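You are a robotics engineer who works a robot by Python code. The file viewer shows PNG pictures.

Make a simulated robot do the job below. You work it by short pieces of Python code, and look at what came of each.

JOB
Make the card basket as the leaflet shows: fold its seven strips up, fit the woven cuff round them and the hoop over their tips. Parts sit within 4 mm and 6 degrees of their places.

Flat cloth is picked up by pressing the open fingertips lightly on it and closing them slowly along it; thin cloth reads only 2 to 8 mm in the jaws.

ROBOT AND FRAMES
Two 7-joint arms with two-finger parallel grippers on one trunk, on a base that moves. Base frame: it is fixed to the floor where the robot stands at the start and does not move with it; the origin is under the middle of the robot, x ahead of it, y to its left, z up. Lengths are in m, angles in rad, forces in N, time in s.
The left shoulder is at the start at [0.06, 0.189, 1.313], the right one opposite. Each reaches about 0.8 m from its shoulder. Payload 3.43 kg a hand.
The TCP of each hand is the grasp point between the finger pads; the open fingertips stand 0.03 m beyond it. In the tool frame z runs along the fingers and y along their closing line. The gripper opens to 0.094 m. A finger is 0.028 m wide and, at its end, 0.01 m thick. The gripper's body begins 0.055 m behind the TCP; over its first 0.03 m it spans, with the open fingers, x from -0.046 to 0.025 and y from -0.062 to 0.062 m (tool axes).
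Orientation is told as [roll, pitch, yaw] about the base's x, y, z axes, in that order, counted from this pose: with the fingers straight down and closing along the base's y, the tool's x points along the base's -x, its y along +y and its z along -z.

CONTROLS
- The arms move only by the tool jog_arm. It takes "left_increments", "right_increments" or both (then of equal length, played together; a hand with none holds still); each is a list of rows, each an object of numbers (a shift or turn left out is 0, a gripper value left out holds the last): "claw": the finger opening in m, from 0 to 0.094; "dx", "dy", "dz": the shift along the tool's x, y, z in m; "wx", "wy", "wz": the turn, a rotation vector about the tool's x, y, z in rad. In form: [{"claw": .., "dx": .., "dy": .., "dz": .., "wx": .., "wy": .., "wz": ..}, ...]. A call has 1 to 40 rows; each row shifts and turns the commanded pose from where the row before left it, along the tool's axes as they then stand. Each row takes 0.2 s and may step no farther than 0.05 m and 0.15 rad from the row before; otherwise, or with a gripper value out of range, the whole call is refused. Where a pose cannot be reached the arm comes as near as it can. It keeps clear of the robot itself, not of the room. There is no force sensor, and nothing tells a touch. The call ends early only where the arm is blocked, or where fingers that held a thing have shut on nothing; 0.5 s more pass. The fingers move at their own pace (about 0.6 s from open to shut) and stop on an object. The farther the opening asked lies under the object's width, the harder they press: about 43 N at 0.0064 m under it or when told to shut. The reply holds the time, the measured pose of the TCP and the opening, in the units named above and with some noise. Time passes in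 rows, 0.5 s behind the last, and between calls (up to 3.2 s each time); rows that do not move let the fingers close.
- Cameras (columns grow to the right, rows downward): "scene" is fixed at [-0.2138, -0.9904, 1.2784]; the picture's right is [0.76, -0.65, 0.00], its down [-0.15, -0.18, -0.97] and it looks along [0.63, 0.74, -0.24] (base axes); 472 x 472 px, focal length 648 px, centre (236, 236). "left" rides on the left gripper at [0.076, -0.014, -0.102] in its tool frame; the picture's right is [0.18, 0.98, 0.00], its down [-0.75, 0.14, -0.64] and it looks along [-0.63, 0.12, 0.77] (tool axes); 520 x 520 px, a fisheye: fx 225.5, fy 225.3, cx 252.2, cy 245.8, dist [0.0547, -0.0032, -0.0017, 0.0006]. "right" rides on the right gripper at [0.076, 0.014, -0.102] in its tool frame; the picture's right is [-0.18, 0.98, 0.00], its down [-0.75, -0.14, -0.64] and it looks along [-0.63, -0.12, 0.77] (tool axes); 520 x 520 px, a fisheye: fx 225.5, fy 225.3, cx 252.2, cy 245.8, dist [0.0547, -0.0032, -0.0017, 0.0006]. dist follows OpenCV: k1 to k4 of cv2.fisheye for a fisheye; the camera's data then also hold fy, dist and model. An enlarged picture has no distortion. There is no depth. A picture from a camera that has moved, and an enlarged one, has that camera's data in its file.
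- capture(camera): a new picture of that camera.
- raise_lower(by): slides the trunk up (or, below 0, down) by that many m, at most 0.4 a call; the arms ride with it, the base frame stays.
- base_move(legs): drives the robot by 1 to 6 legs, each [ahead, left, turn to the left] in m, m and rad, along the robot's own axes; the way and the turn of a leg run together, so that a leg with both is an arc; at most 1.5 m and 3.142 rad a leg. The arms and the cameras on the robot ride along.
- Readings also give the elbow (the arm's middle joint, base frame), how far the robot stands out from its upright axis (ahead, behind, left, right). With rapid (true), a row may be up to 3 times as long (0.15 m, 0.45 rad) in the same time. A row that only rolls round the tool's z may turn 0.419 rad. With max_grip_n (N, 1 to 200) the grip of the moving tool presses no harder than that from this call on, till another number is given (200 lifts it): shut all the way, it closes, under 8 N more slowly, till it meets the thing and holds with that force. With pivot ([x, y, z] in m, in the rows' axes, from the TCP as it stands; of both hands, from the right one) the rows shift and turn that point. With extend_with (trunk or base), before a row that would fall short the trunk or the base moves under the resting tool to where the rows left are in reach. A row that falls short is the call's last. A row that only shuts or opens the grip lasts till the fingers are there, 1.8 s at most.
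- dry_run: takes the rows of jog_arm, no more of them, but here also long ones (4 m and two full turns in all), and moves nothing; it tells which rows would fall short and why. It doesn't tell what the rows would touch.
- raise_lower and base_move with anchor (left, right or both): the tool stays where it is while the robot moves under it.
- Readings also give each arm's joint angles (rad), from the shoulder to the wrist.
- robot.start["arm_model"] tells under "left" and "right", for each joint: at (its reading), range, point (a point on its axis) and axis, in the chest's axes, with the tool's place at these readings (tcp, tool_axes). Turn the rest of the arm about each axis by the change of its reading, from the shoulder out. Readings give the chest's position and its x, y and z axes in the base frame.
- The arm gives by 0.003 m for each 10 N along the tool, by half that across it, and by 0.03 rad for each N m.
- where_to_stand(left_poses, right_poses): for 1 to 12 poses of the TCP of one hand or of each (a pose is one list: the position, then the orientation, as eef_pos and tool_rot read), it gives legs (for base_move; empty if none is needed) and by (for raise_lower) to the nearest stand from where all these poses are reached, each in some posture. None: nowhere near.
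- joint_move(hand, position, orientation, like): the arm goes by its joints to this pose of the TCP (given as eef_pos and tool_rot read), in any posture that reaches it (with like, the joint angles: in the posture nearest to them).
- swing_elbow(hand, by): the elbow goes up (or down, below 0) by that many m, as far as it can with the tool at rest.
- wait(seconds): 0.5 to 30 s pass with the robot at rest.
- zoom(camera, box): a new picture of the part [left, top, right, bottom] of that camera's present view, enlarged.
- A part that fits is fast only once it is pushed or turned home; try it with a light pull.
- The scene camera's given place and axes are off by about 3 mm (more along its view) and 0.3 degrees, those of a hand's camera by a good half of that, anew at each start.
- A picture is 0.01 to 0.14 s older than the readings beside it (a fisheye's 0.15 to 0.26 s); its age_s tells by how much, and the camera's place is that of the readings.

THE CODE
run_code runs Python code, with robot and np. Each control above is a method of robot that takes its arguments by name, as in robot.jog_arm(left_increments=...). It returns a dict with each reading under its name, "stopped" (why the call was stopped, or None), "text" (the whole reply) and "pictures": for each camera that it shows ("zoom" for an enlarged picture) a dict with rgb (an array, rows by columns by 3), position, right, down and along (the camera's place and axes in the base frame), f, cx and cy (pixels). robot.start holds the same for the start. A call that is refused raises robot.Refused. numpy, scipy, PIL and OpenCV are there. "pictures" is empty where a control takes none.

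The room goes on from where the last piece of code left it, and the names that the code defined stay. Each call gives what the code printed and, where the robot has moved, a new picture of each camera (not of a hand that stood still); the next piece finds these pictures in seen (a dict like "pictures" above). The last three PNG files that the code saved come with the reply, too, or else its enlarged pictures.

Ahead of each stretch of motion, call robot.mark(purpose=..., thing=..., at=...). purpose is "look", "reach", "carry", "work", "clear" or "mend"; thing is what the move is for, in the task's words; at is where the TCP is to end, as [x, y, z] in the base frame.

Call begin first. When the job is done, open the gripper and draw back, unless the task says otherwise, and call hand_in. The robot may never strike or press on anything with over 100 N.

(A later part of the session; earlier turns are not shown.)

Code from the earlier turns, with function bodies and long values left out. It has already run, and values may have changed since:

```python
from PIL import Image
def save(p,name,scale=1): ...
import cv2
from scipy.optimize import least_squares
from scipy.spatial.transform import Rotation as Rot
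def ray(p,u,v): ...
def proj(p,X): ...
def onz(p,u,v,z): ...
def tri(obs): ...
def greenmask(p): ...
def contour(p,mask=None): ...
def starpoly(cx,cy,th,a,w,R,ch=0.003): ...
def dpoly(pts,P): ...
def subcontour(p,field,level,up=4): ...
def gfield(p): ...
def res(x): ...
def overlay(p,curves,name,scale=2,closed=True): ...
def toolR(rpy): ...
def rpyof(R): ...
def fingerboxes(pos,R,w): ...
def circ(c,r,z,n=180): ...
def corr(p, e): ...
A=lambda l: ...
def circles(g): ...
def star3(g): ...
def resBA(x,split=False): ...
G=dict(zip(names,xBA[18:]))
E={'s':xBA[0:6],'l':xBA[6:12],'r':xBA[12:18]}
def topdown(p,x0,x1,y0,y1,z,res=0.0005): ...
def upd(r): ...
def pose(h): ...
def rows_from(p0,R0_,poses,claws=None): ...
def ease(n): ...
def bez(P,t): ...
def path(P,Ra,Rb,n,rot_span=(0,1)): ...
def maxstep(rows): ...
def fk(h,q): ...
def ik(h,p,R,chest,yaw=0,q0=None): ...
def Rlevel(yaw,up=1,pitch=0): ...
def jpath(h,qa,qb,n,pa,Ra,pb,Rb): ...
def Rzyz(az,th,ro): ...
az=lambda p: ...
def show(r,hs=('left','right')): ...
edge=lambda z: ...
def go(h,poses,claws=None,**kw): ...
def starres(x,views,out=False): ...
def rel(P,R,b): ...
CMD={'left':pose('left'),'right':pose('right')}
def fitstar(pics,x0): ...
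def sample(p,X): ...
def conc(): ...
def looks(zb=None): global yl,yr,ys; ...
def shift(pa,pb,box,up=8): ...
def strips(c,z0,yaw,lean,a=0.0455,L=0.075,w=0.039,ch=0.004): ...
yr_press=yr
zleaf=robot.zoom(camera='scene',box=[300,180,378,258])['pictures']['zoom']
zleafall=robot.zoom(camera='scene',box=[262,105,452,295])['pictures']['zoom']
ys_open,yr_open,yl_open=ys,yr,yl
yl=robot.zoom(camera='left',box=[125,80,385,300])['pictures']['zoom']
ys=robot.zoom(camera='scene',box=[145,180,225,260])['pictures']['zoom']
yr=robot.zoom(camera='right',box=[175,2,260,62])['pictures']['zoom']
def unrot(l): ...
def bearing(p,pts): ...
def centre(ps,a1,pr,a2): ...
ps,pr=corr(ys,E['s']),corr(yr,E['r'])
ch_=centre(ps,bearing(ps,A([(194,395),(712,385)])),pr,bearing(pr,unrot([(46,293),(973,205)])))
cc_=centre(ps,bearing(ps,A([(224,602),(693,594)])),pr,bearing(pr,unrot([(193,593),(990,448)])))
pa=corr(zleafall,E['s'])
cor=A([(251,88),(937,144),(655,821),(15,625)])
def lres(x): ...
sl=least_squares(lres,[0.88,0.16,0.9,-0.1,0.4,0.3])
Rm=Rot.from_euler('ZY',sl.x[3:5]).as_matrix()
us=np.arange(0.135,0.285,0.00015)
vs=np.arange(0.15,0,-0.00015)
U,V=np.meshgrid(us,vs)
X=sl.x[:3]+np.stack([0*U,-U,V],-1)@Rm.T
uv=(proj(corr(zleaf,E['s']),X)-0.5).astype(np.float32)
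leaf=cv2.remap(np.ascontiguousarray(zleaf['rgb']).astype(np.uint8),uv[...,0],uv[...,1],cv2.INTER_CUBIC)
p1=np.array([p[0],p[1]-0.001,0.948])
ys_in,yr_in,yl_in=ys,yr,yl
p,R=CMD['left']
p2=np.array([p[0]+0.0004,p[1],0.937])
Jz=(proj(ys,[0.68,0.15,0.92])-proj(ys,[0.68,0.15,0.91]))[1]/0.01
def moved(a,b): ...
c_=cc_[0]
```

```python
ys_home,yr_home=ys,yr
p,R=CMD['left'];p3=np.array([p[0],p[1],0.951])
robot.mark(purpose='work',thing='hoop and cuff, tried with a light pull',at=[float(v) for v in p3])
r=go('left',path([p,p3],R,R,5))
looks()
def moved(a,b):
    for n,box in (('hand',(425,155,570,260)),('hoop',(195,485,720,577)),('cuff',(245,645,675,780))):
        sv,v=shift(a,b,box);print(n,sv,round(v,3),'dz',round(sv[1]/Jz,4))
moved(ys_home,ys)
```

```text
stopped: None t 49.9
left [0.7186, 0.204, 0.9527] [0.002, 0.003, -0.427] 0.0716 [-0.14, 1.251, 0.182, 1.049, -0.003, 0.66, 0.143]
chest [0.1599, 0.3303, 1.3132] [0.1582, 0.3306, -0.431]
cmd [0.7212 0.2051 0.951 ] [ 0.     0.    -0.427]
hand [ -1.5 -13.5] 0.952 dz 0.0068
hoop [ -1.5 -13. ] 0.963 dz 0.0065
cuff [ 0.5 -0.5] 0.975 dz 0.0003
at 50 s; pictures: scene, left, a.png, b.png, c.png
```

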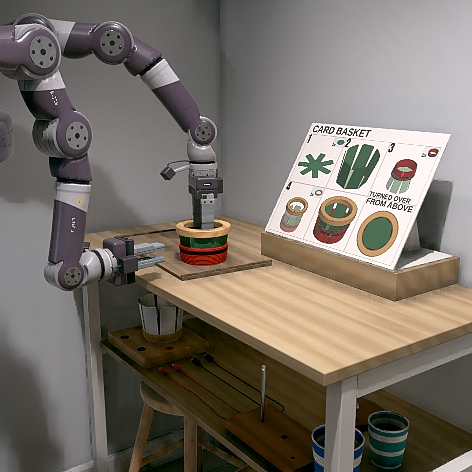

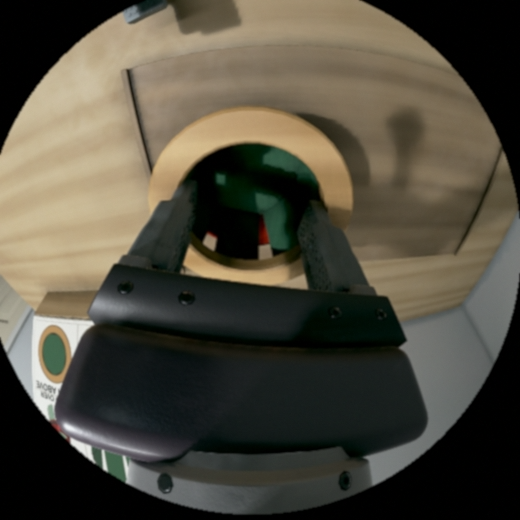

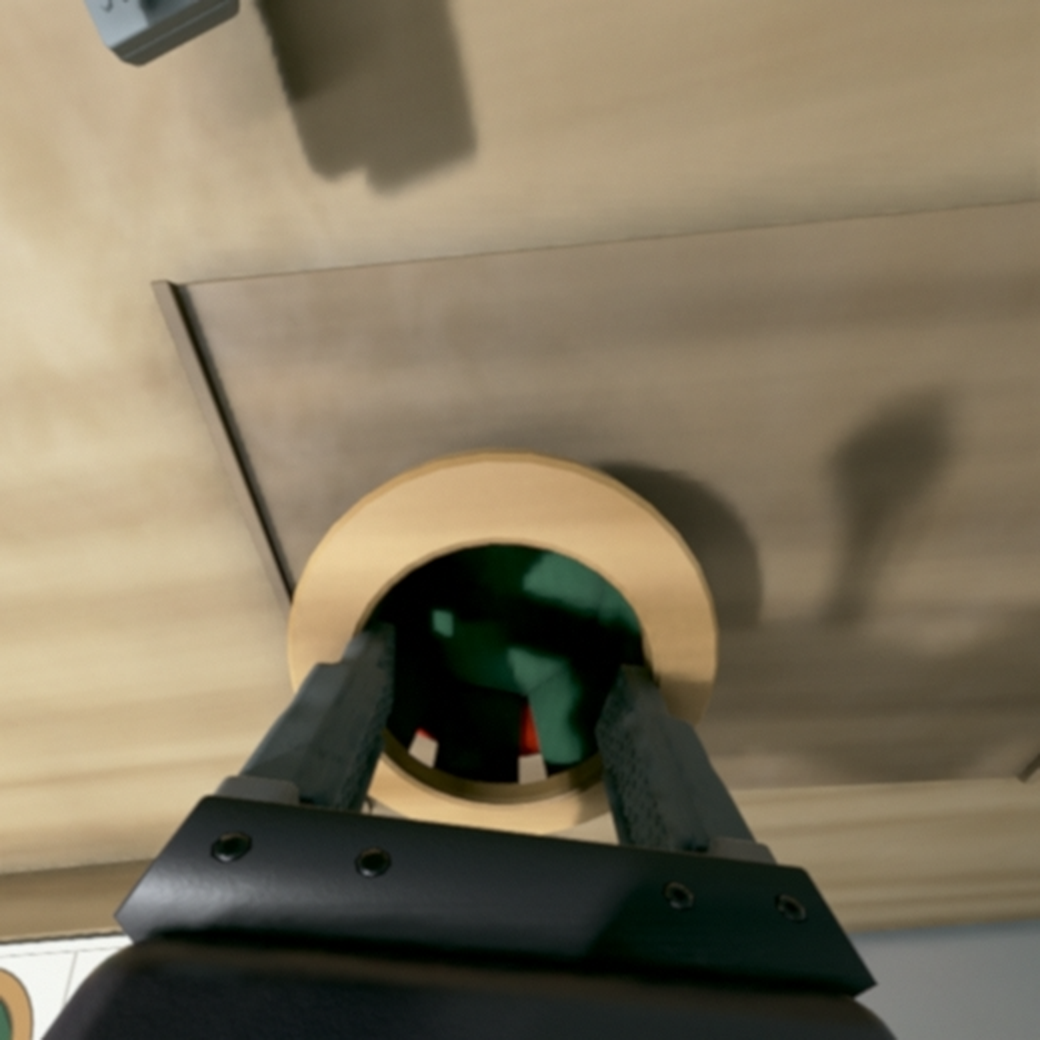

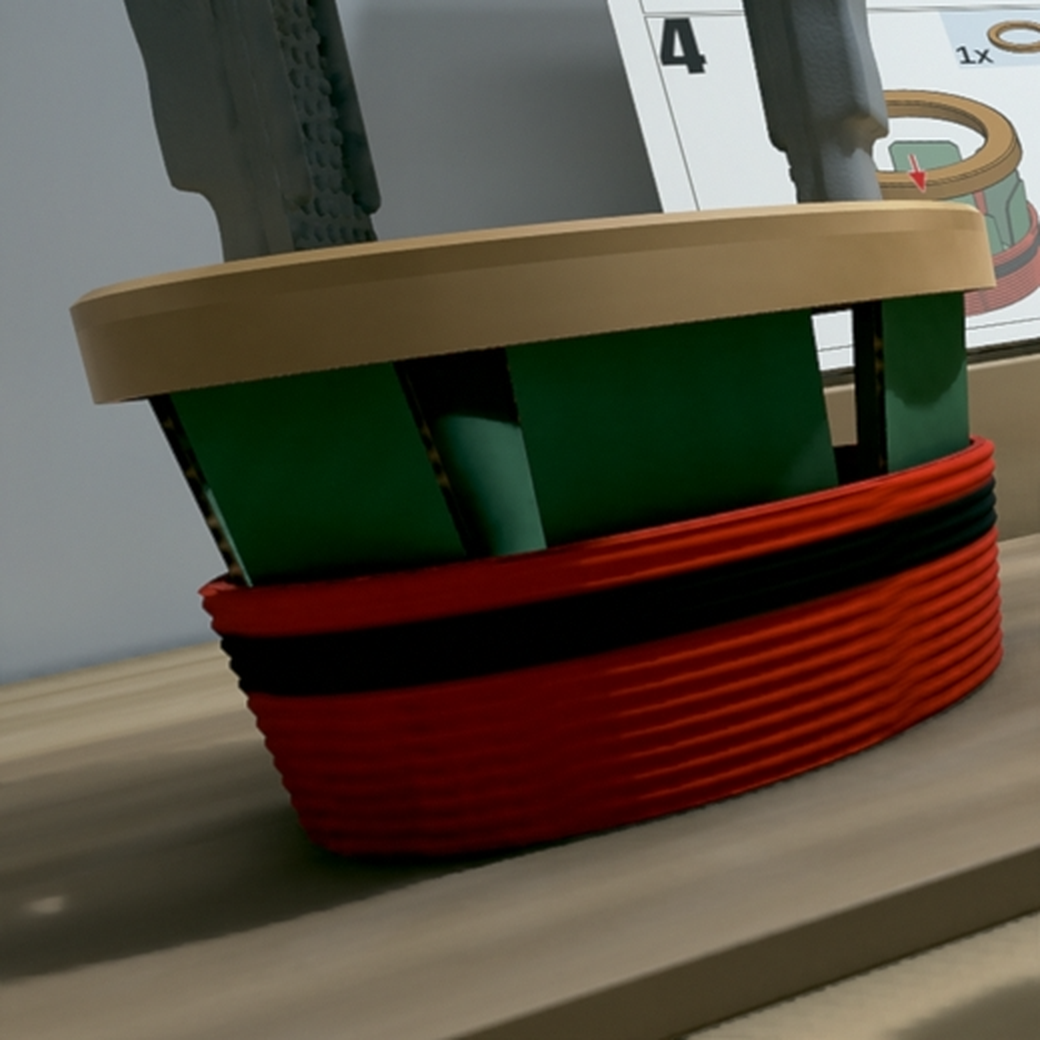

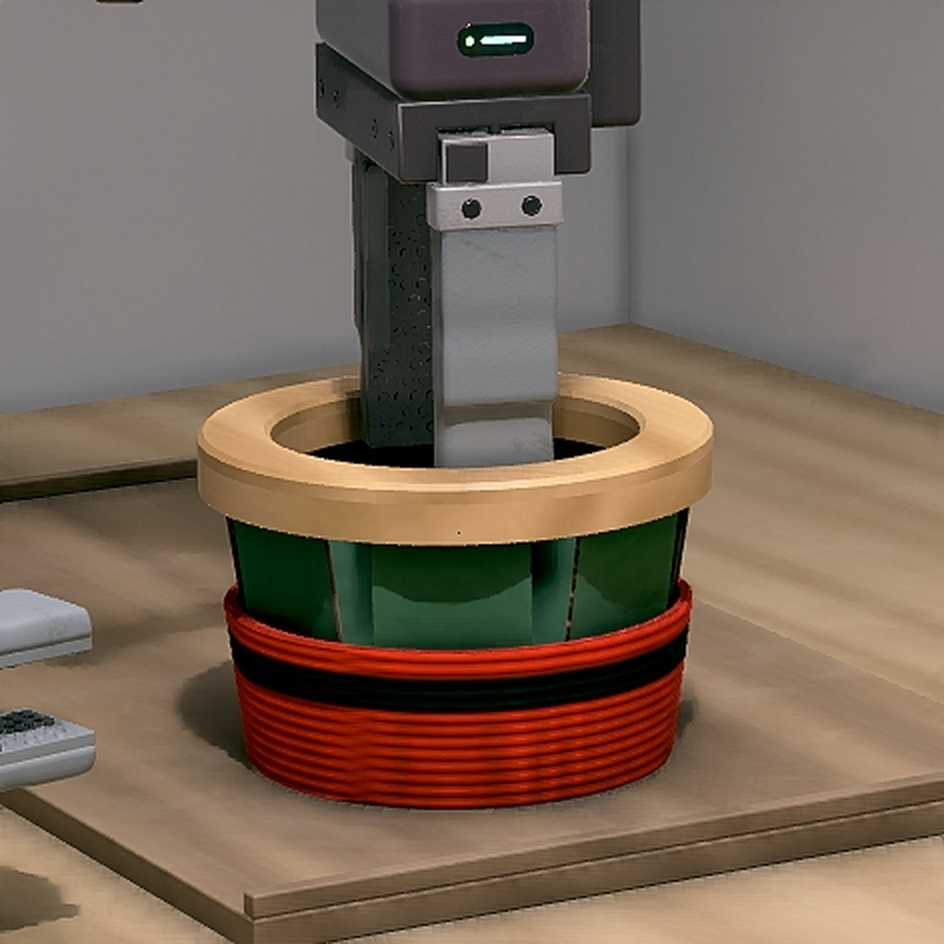

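```python
def rect(p,e,u0,u1,v0,v1,res=0.00015):
    us=np.arange(u0,u1,res);vs=np.arange(v1,v0,-res);U,V=np.meshgrid(us,vs);X=sl.x[:3]+np.stack([0*U,-U,V],-1)@Rm.T
    uv=(proj(corr(p,e),X)-0.5).astype(np.float32);return cv2.remap(np.ascontiguousarray(p['rgb']).astype(np.uint8),uv[...,0],uv[...,1],cv2.INTER_CUBIC)
z4p=robot.zoom(camera='scene',box=[262,170,340,248])['pictures']['zoom']
Image.fromarray(rect(z4p,E['s'],0.02,0.14,0.0,0.12,0.00012)).save('a.png')
z3p=robot.zoom(camera='scene',box=[365,135,443,213])['pictures']['zoom']
Image.fromarray(rect(z3p,E['s'],0.28,0.40,0.14,0.26,0.00012)).save('b.png')
ims=[np.rot90(p['rgb'])[130:440,30:520] for p in (yr_press,yr_open,yr_in,yr_home,yr)]
ims=[np.clip((i/255.)**0.6*255,0,255).astype(np.uint8) for i in ims]
Image.fromarray(np.vstack([np.hstack(ims[:2]),np.hstack(ims[2:4]),np.hstack([ims[4],ims[4]*0])])).save('c.png')
```

```text
at 53 s; pictures: a.png, b.png, c.png
```

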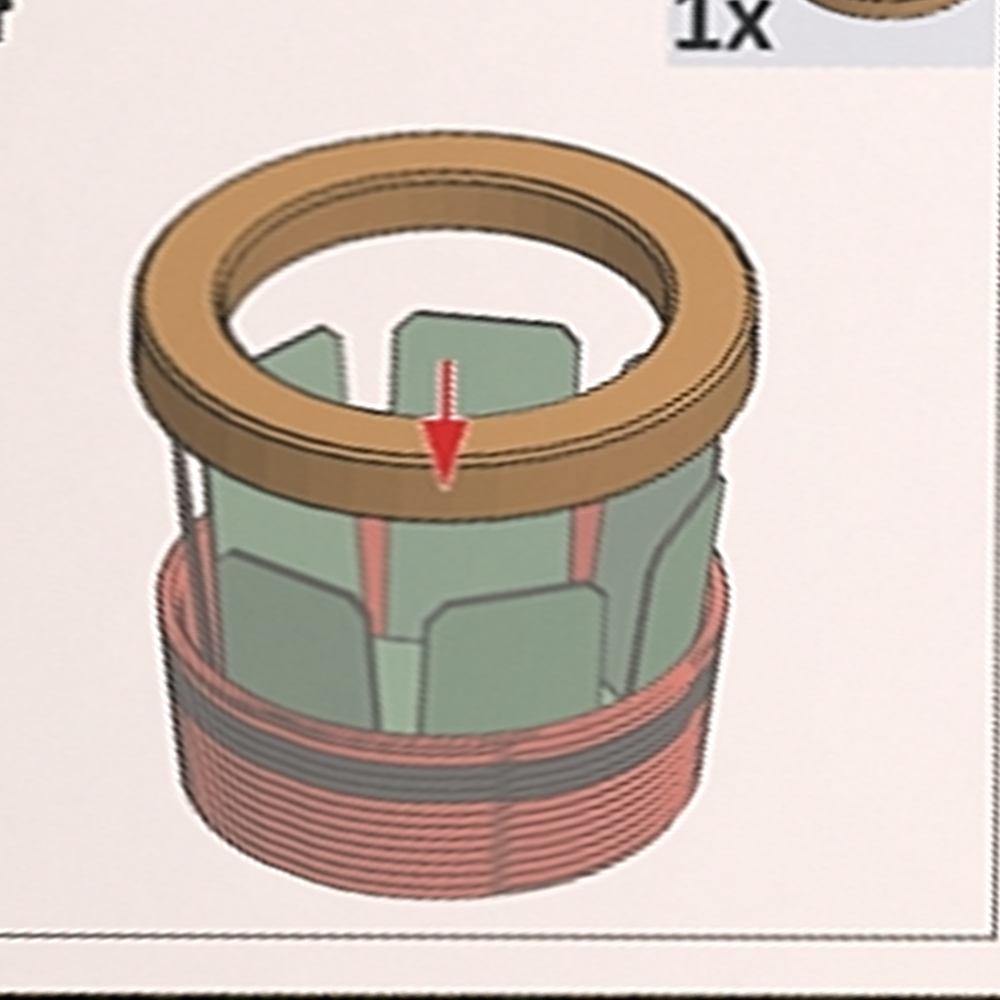

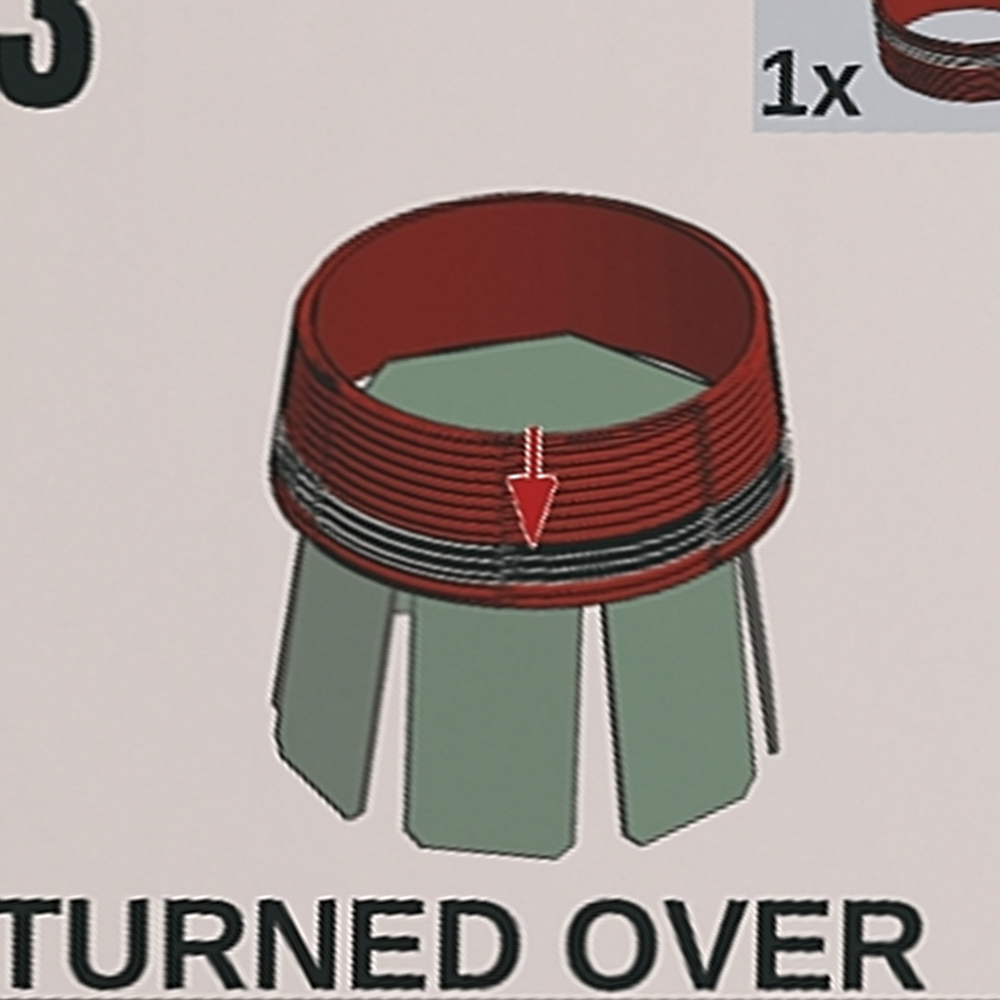

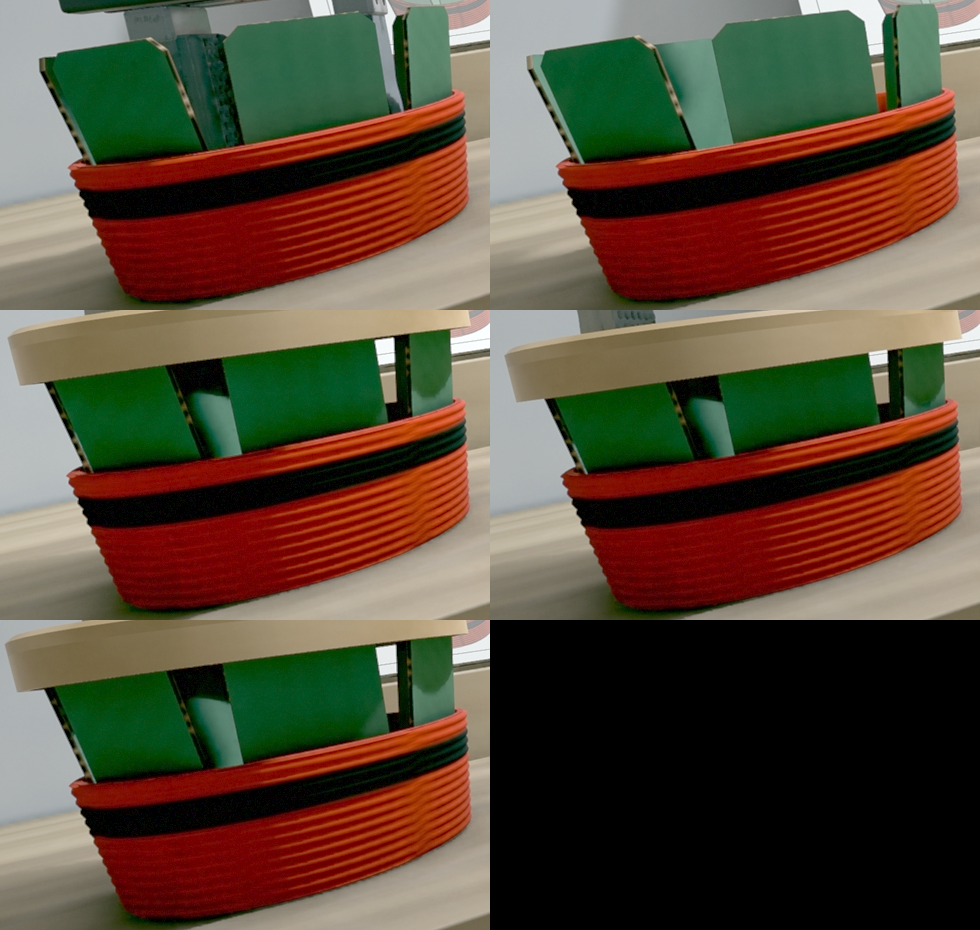

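```python
def ringfit(obs,r,x0,fixtilt=False):
    def mk(x):
        P=circ((0,0),r,0,360);return P@Rot.from_euler('xy',x[3:5]).as_matrix().T+x[:3]
    def f(x): return np.r_[np.concatenate([dpoly(pts,proj(p,mk(x))) for p,pts in obs]),x[3:5]*(1000 if fixtilt else 1)]
    s=least_squares(f,x0,x_scale=[.01]*3+[.1]*2);return s.x,np.sqrt(np.mean(s.fun**2))
pr=corr(yr_home,E['r']);ps=corr(ys_home,E['s'])
def zat(p,pts,c,r):
    out=[]
    for d in ray(p,*pts.T):
        o=p['position'][:2]-c;h=d[:2];a=h@h;b=o@h;disc=max(b*b-a*(o@o-r*r),0);t=(-b-np.sqrt(disc))/a;out.append(p['position'][2]+t*d[2])
    return np.array(out)
chh=centre(ps,bearing(ps,A([(200,470),(716,460)])),pr,bearing(pr,unrot([(113,444),(1004,317)])))
ccc=centre(ps,bearing(ps,A([(224,602),(693,594)])),pr,bearing(pr,unrot([(202,593),(996,448)])));print(chh,ccc)
print('hoop bottom',zat(pr,unrot([(113,444),(300,420),(520,391),(815,348),(1004,317)]),chh[0],0.0654))
print('hoop top',zat(pr,unrot([(115,334),(400,286),(680,252),(900,237)]),chh[0],0.064))
print('cuff top',zat(pr,unrot([(212,584),(500,556),(700,520),(860,480),(985,439)]),ccc[0],0.058))
print('cuff bottom',zat(pr,unrot([(400,860),(600,838),(800,780),(950,705)]),ccc[0],0.0535))
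print('tips (earlier)',zat(corr(yr_open,E['r']),unrot([(535,306),(778,281),(170,361),(352,333)]),ccc[0],0.0585),'cuff top then',zat(corr(yr_open,E['r']),unrot([(500,552),(700,517)]),ccc[0],0.058))
overlay(pr,[circ(chh[0],0.0654,0.9141),circ(ccc[0],0.0597,0.89),circ(ccc[0],0.0542,0.8488),circ(chh[0],0.064,0.9295)],'a.png')
```

```text
(array([0.7187, 0.2032]), np.float64(0.06529200619411404), np.float64(0.06535204426796011)) (array([0.7185, 0.2035]), np.float64(0.05966941547080002), np.float64(0.059816647462560914))
hoop bottom [0.9146 0.9142 0.9139 0.9139 0.9146]
hoop top [0.9293 0.9294 0.9297 0.9294]
cuff top [0.892  0.8921 0.892  0.8926 0.8922]
cuff bottom [0.8497 0.849  0.8492 0.8505]
tips (earlier) [0.9234 0.923  0.9234 0.923 ] cuff top then [0.8913 0.8911]
at 53 s; pictures: a.png
```

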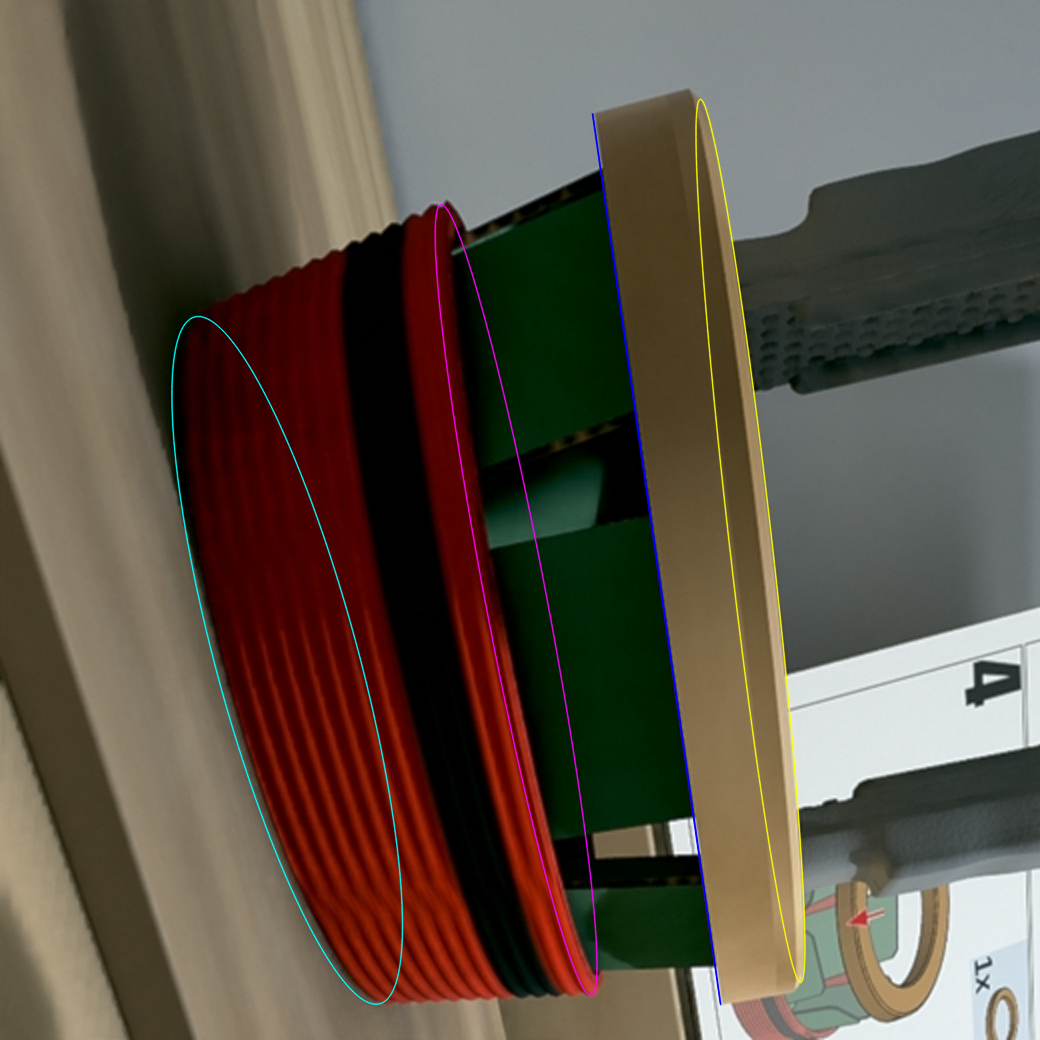

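```python
p,R=CMD['left'];pu=np.array([p[0],p[1]-0.0003,0.959]);pd=np.array([pu[0],pu[1],0.9305])
robot.mark(purpose='work',thing='hoop, lifted clear and pressed home again',at=[float(pd[0]),float(pd[1]),0.9435])
r=go('left',path([p,pu],R,R,3)+path([pu,pd],R,R,10)+[(pd,R)]*2)
looks();moved(ys_home,ys);ys_home2,yr_home2=ys,yr
```

```text
stopped: None t 55.6
left [0.7194, 0.2025, 0.9447] [-0.002, 0.004, -0.427] 0.0716 [-0.141, 1.304, 0.162, 0.993, 0.003, 0.689, 0.138]
chest [0.1553, 0.3306, 1.3133] [0.1581, 0.3307, -0.431]
cmd [0.7212 0.2048 0.9305] [ 0.     0.    -0.427]
hand [2.5 0.5] 0.95 dz -0.0003
hoop [2.  0.5] 0.984 dz -0.0003
cuff [2. 0.] 0.975 dz -0.0
at 56 s; pictures: scene, left, a.png, b.png, c.png
```

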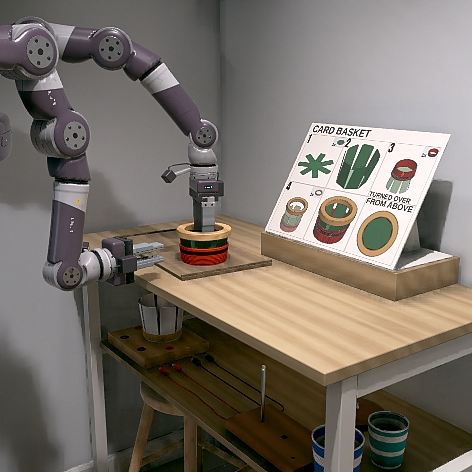

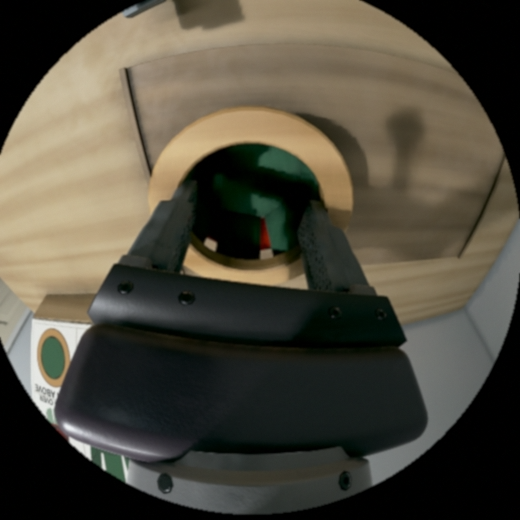

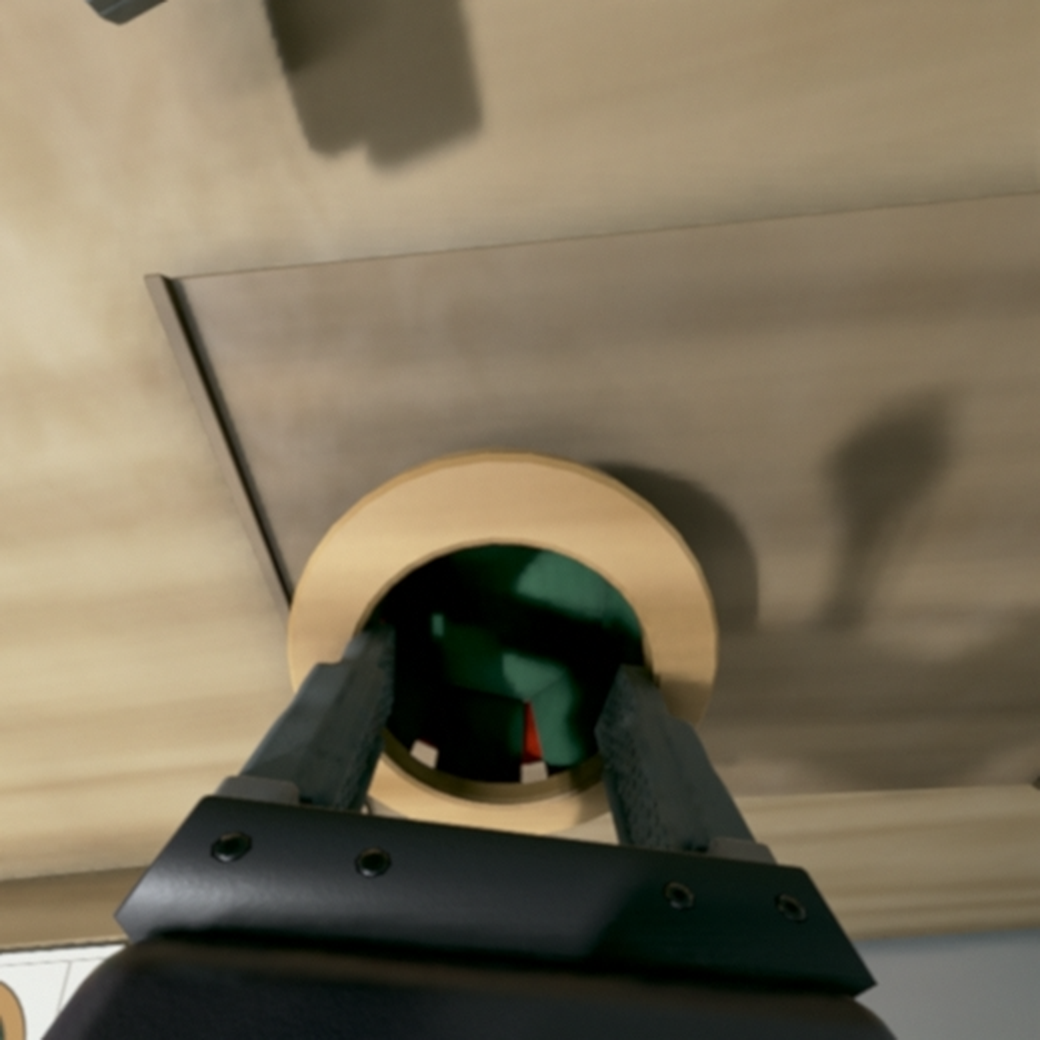

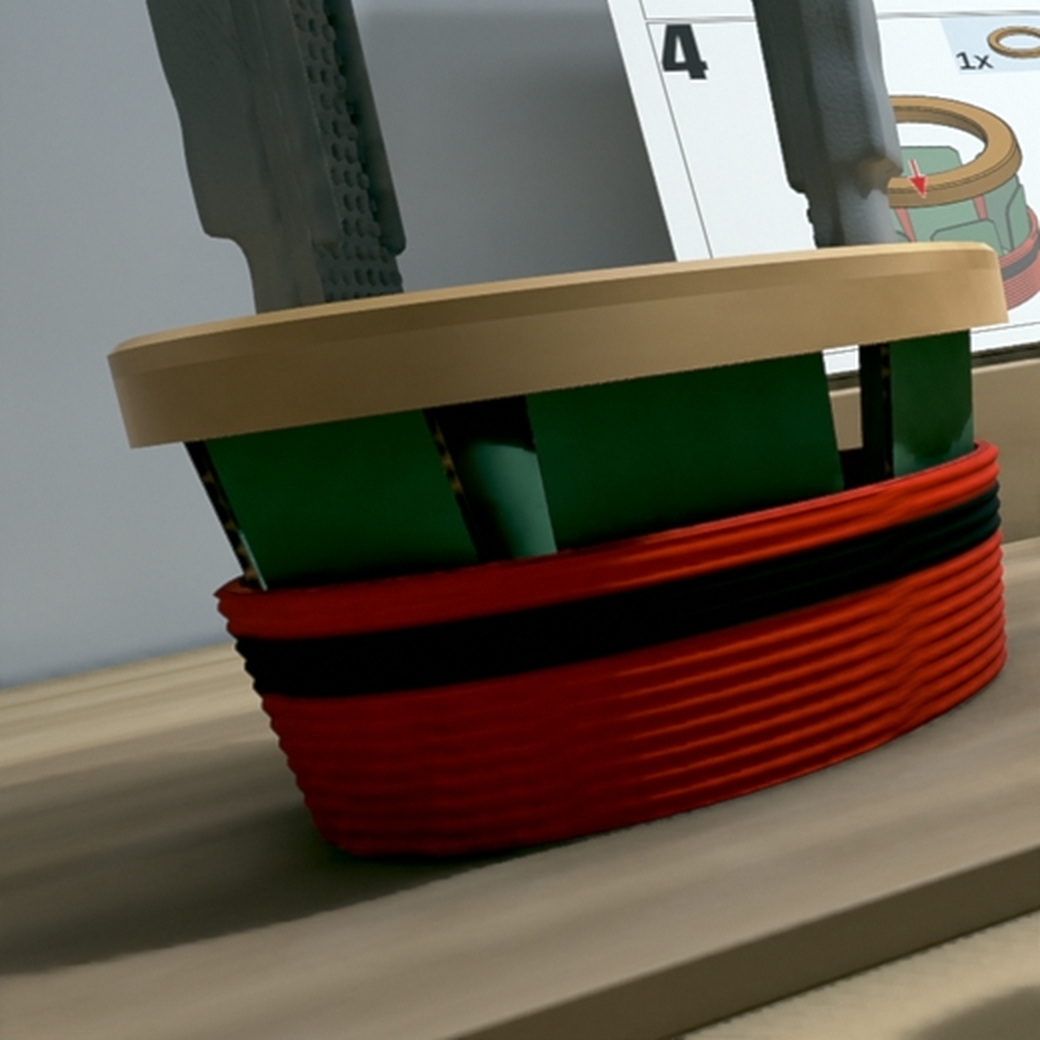

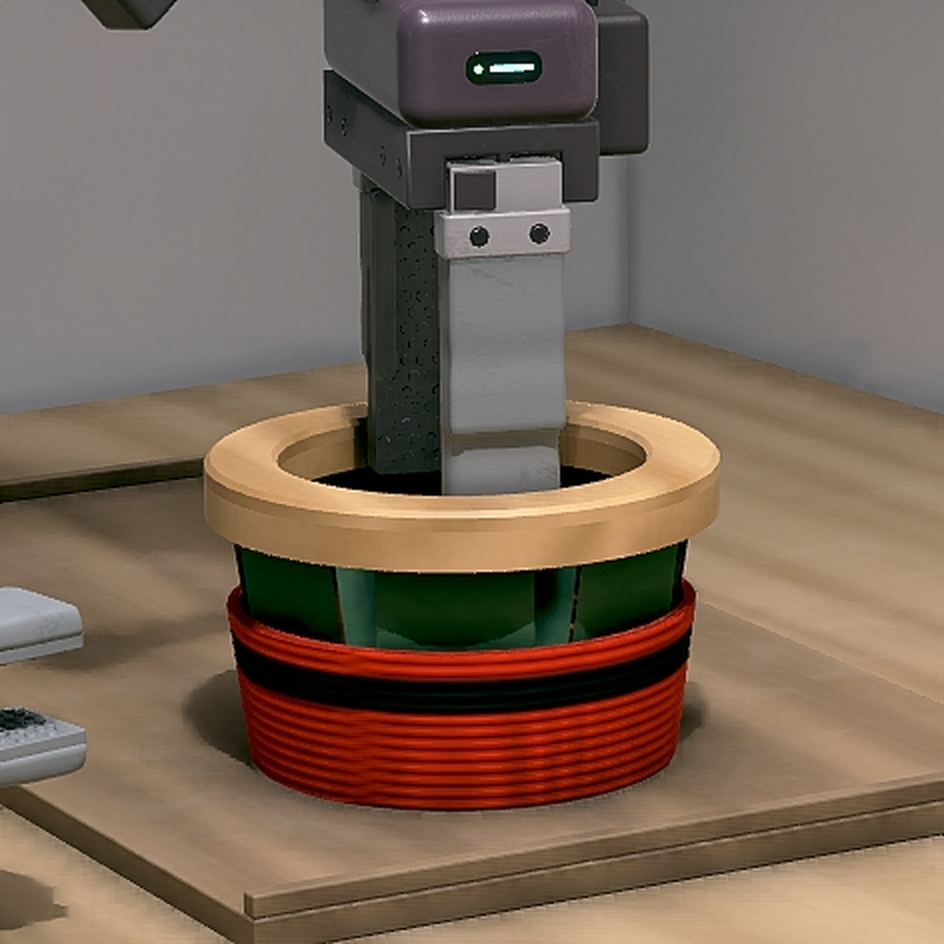

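```python
p,R=CMD['left'];p3=np.array([p[0]+0.0008,p[1]-0.0006,0.9485])
robot.mark(purpose='work',thing='hoop, tried with a light pull',at=[float(v) for v in p3])
r=go('left',path([p,p3],R,R,5))
looks();moved(ys_home2,ys)
```

```text
stopped: None t 57.1
left [0.7192, 0.2047, 0.9498] [0.002, 0.001, -0.426] 0.0716 [-0.141, 1.264, 0.18, 1.033, -0.002, 0.665, 0.143]
chest [0.1591, 0.3311, 1.3139] [0.1582, 0.3306, -0.431]
cmd [0.722  0.2042 0.9485] [ 0.     0.    -0.427]
hand [-1.5 -8. ] 0.959 dz 0.004
hoop [-1. -8.] 0.962 dz 0.004
cuff [ 0.5 -0.5] 0.971 dz 0.0003
at 57 s; pictures: scene, left, a.png, b.png, c.png
```

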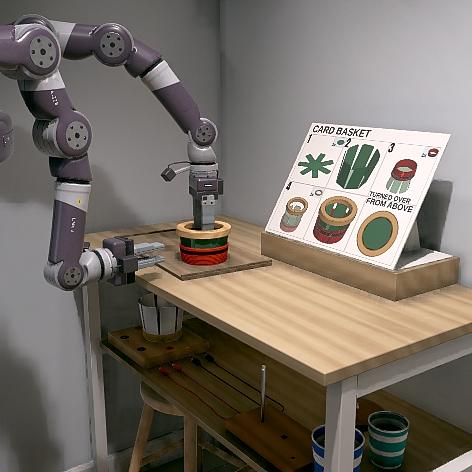

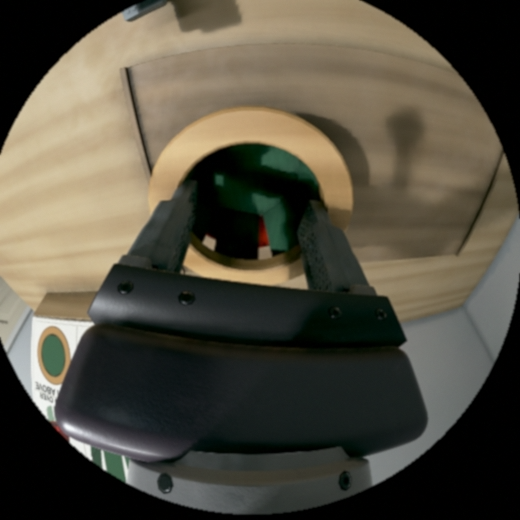

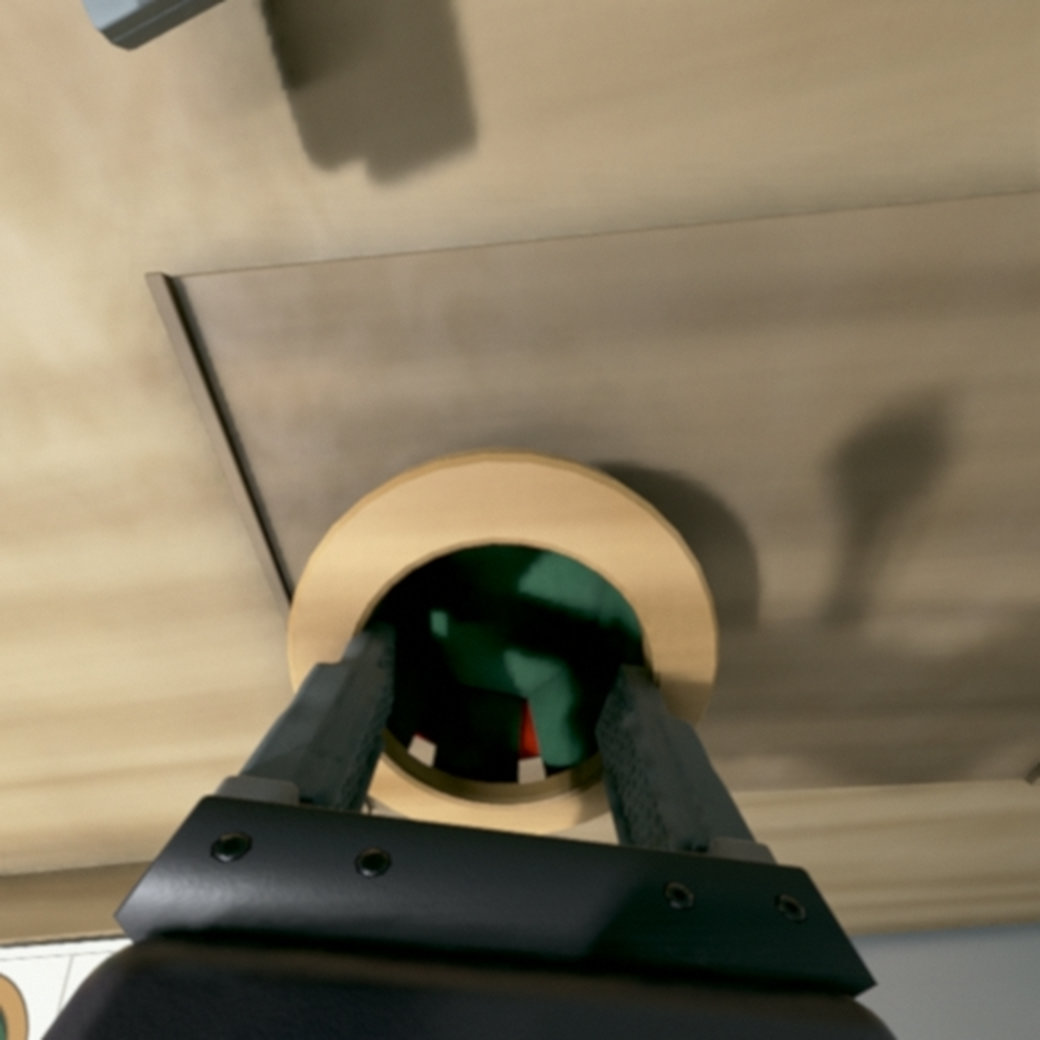

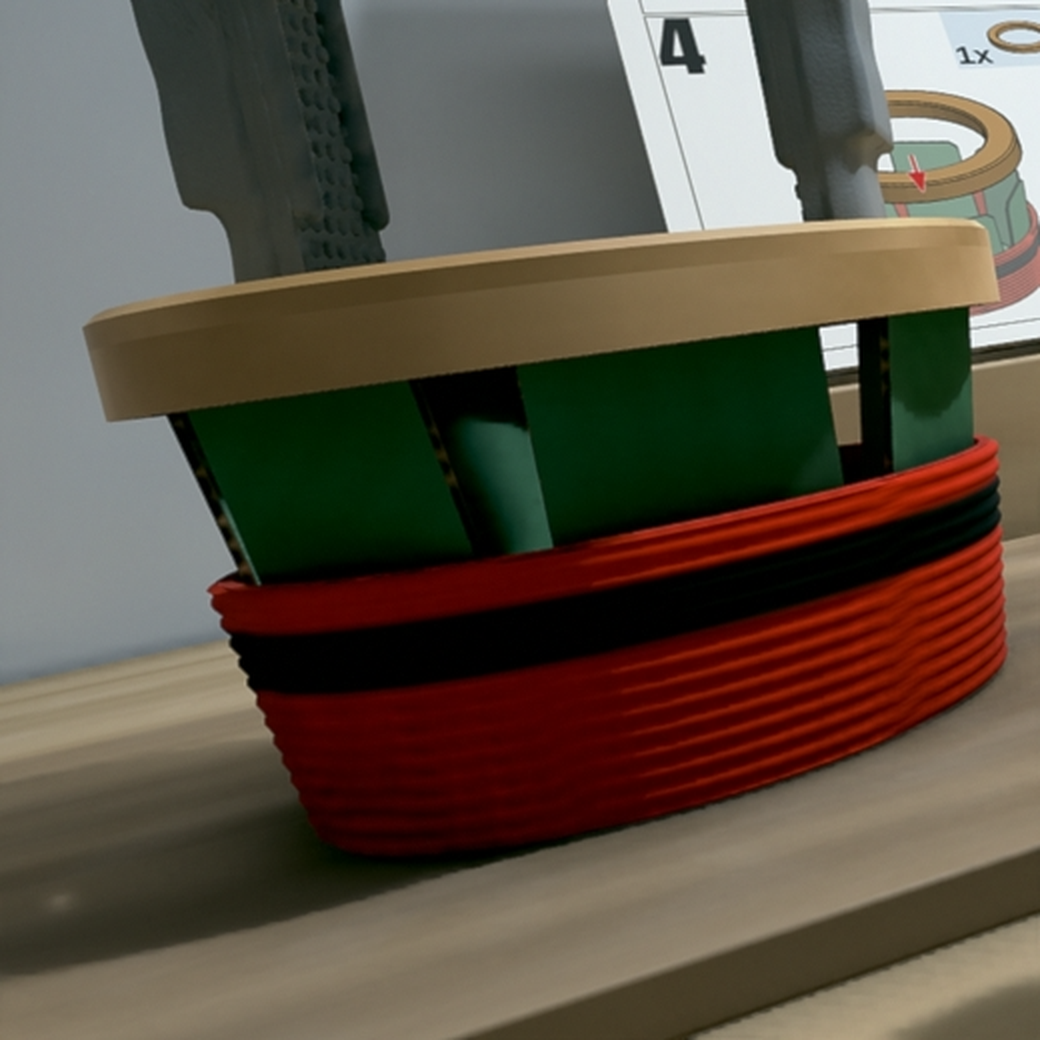

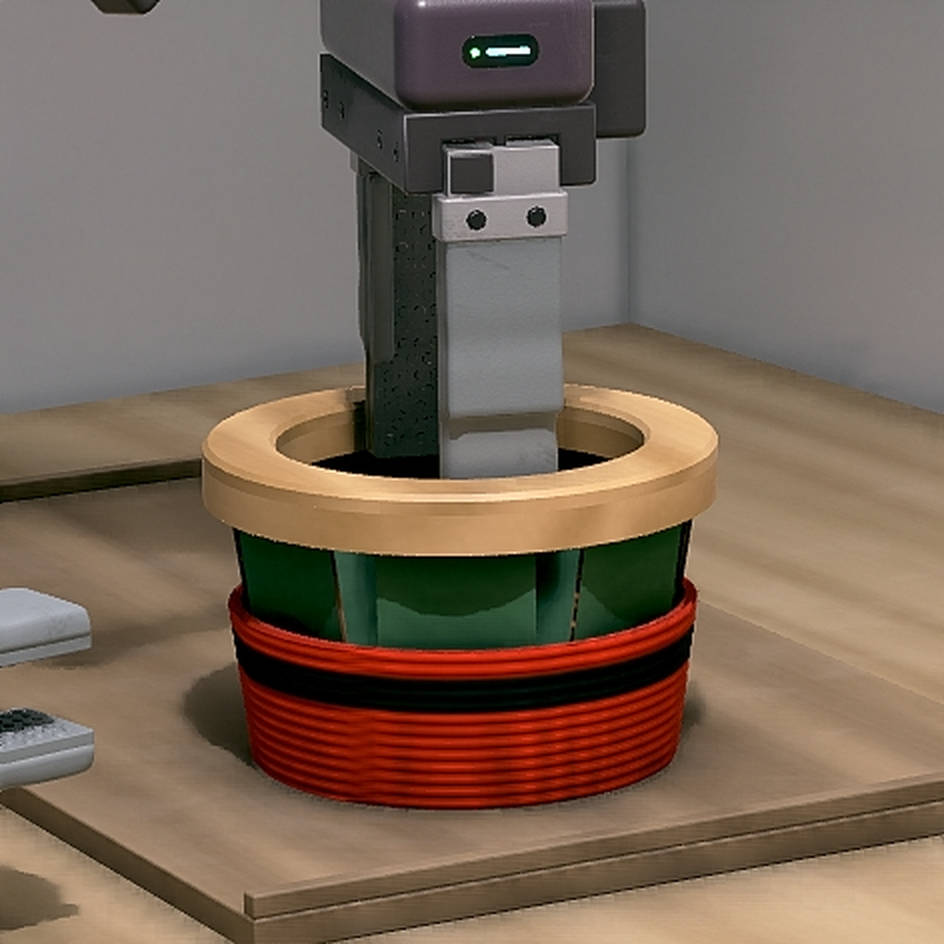

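```python
p,R=CMD['left'];pd=np.array([p[0],p[1],0.9405])
robot.mark(purpose='work',thing='hoop, pressed onto its seat',at=[float(pd[0]),float(pd[1]),0.9445])
r=go('left',path([p,pd],R,R,4))
pr_=np.array([p[0],p[1],0.944]);pe=np.array([p[0]-0.04,p[1]+0.04,1.06])
robot.mark(purpose='clear',thing='hoop on the finished basket',at=[float(v) for v in pe])
PP=[(pr_,R)]*2+path([pr_,pr_+[0,0,0.06],pr_+[0,0,0.10],pe],R,R,9)
claws=[0.054]+[None]*10
k=next(i for i,(q,_) in enumerate(PP) if q[2]>1.02)+1;claws[k]=0.094
print([np.round(q,3) for q,_ in PP],k)
r=go('left',PP,claws)
looks()
yl=robot.zoom(camera='left',box=[165,105,305,245])['pictures']['zoom'];save(yl,'a.png',2)
moved(ys_home2,ys)
```

```text
stopped: None t 58.1
left [0.7202, 0.2033, 0.9463] [0.001, 0.002, -0.426] 0.0716 [-0.14, 1.285, 0.175, 1.012, 0.002, 0.672, 0.14]
chest [0.1595, 0.3297, 1.3123] [0.1581, 0.3307, -0.431]
cmd [0.722  0.2042 0.9405] [ 0.     0.    -0.427]
[array([0.722, 0.204, 0.944]), array([0.722, 0.204, 0.944]), array([0.722, 0.204, 0.955]), array([0.722, 0.204, 0.971]), array([0.721, 0.205, 0.99 ]), array([0.719, 0.207, 1.01 ]), array([0.714, 0.212, 1.027]), array([0.707, 0.219, 1.041]), array([0.698, 0.228, 1.051]), array([0.689, 0.237, 1.057]), array([0.682, 0.244, 1.06 ])] 7
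stopped: None t 60.7
left [0.68, 0.2434, 1.0602] [0.004, 0.001, -0.426] 0.094 [-0.117, 0.796, 0.286, 1.45, -0.005, 0.611, 0.122]
chest [0.16, 0.3295, 1.3121] [0.1581, 0.3306, -0.431]
cmd [0.682  0.2442 1.06  ] [ 0.     0.    -0.427]
hand [171.5 -77.5] 0.502 dz 0.039
hoop [ 1.  -1.5] 0.953 dz 0.0008
cuff [ 1.  -0.5] 0.974 dz 0.0003
at 61 s; pictures: scene, left, b.png, c.png, a.png
```

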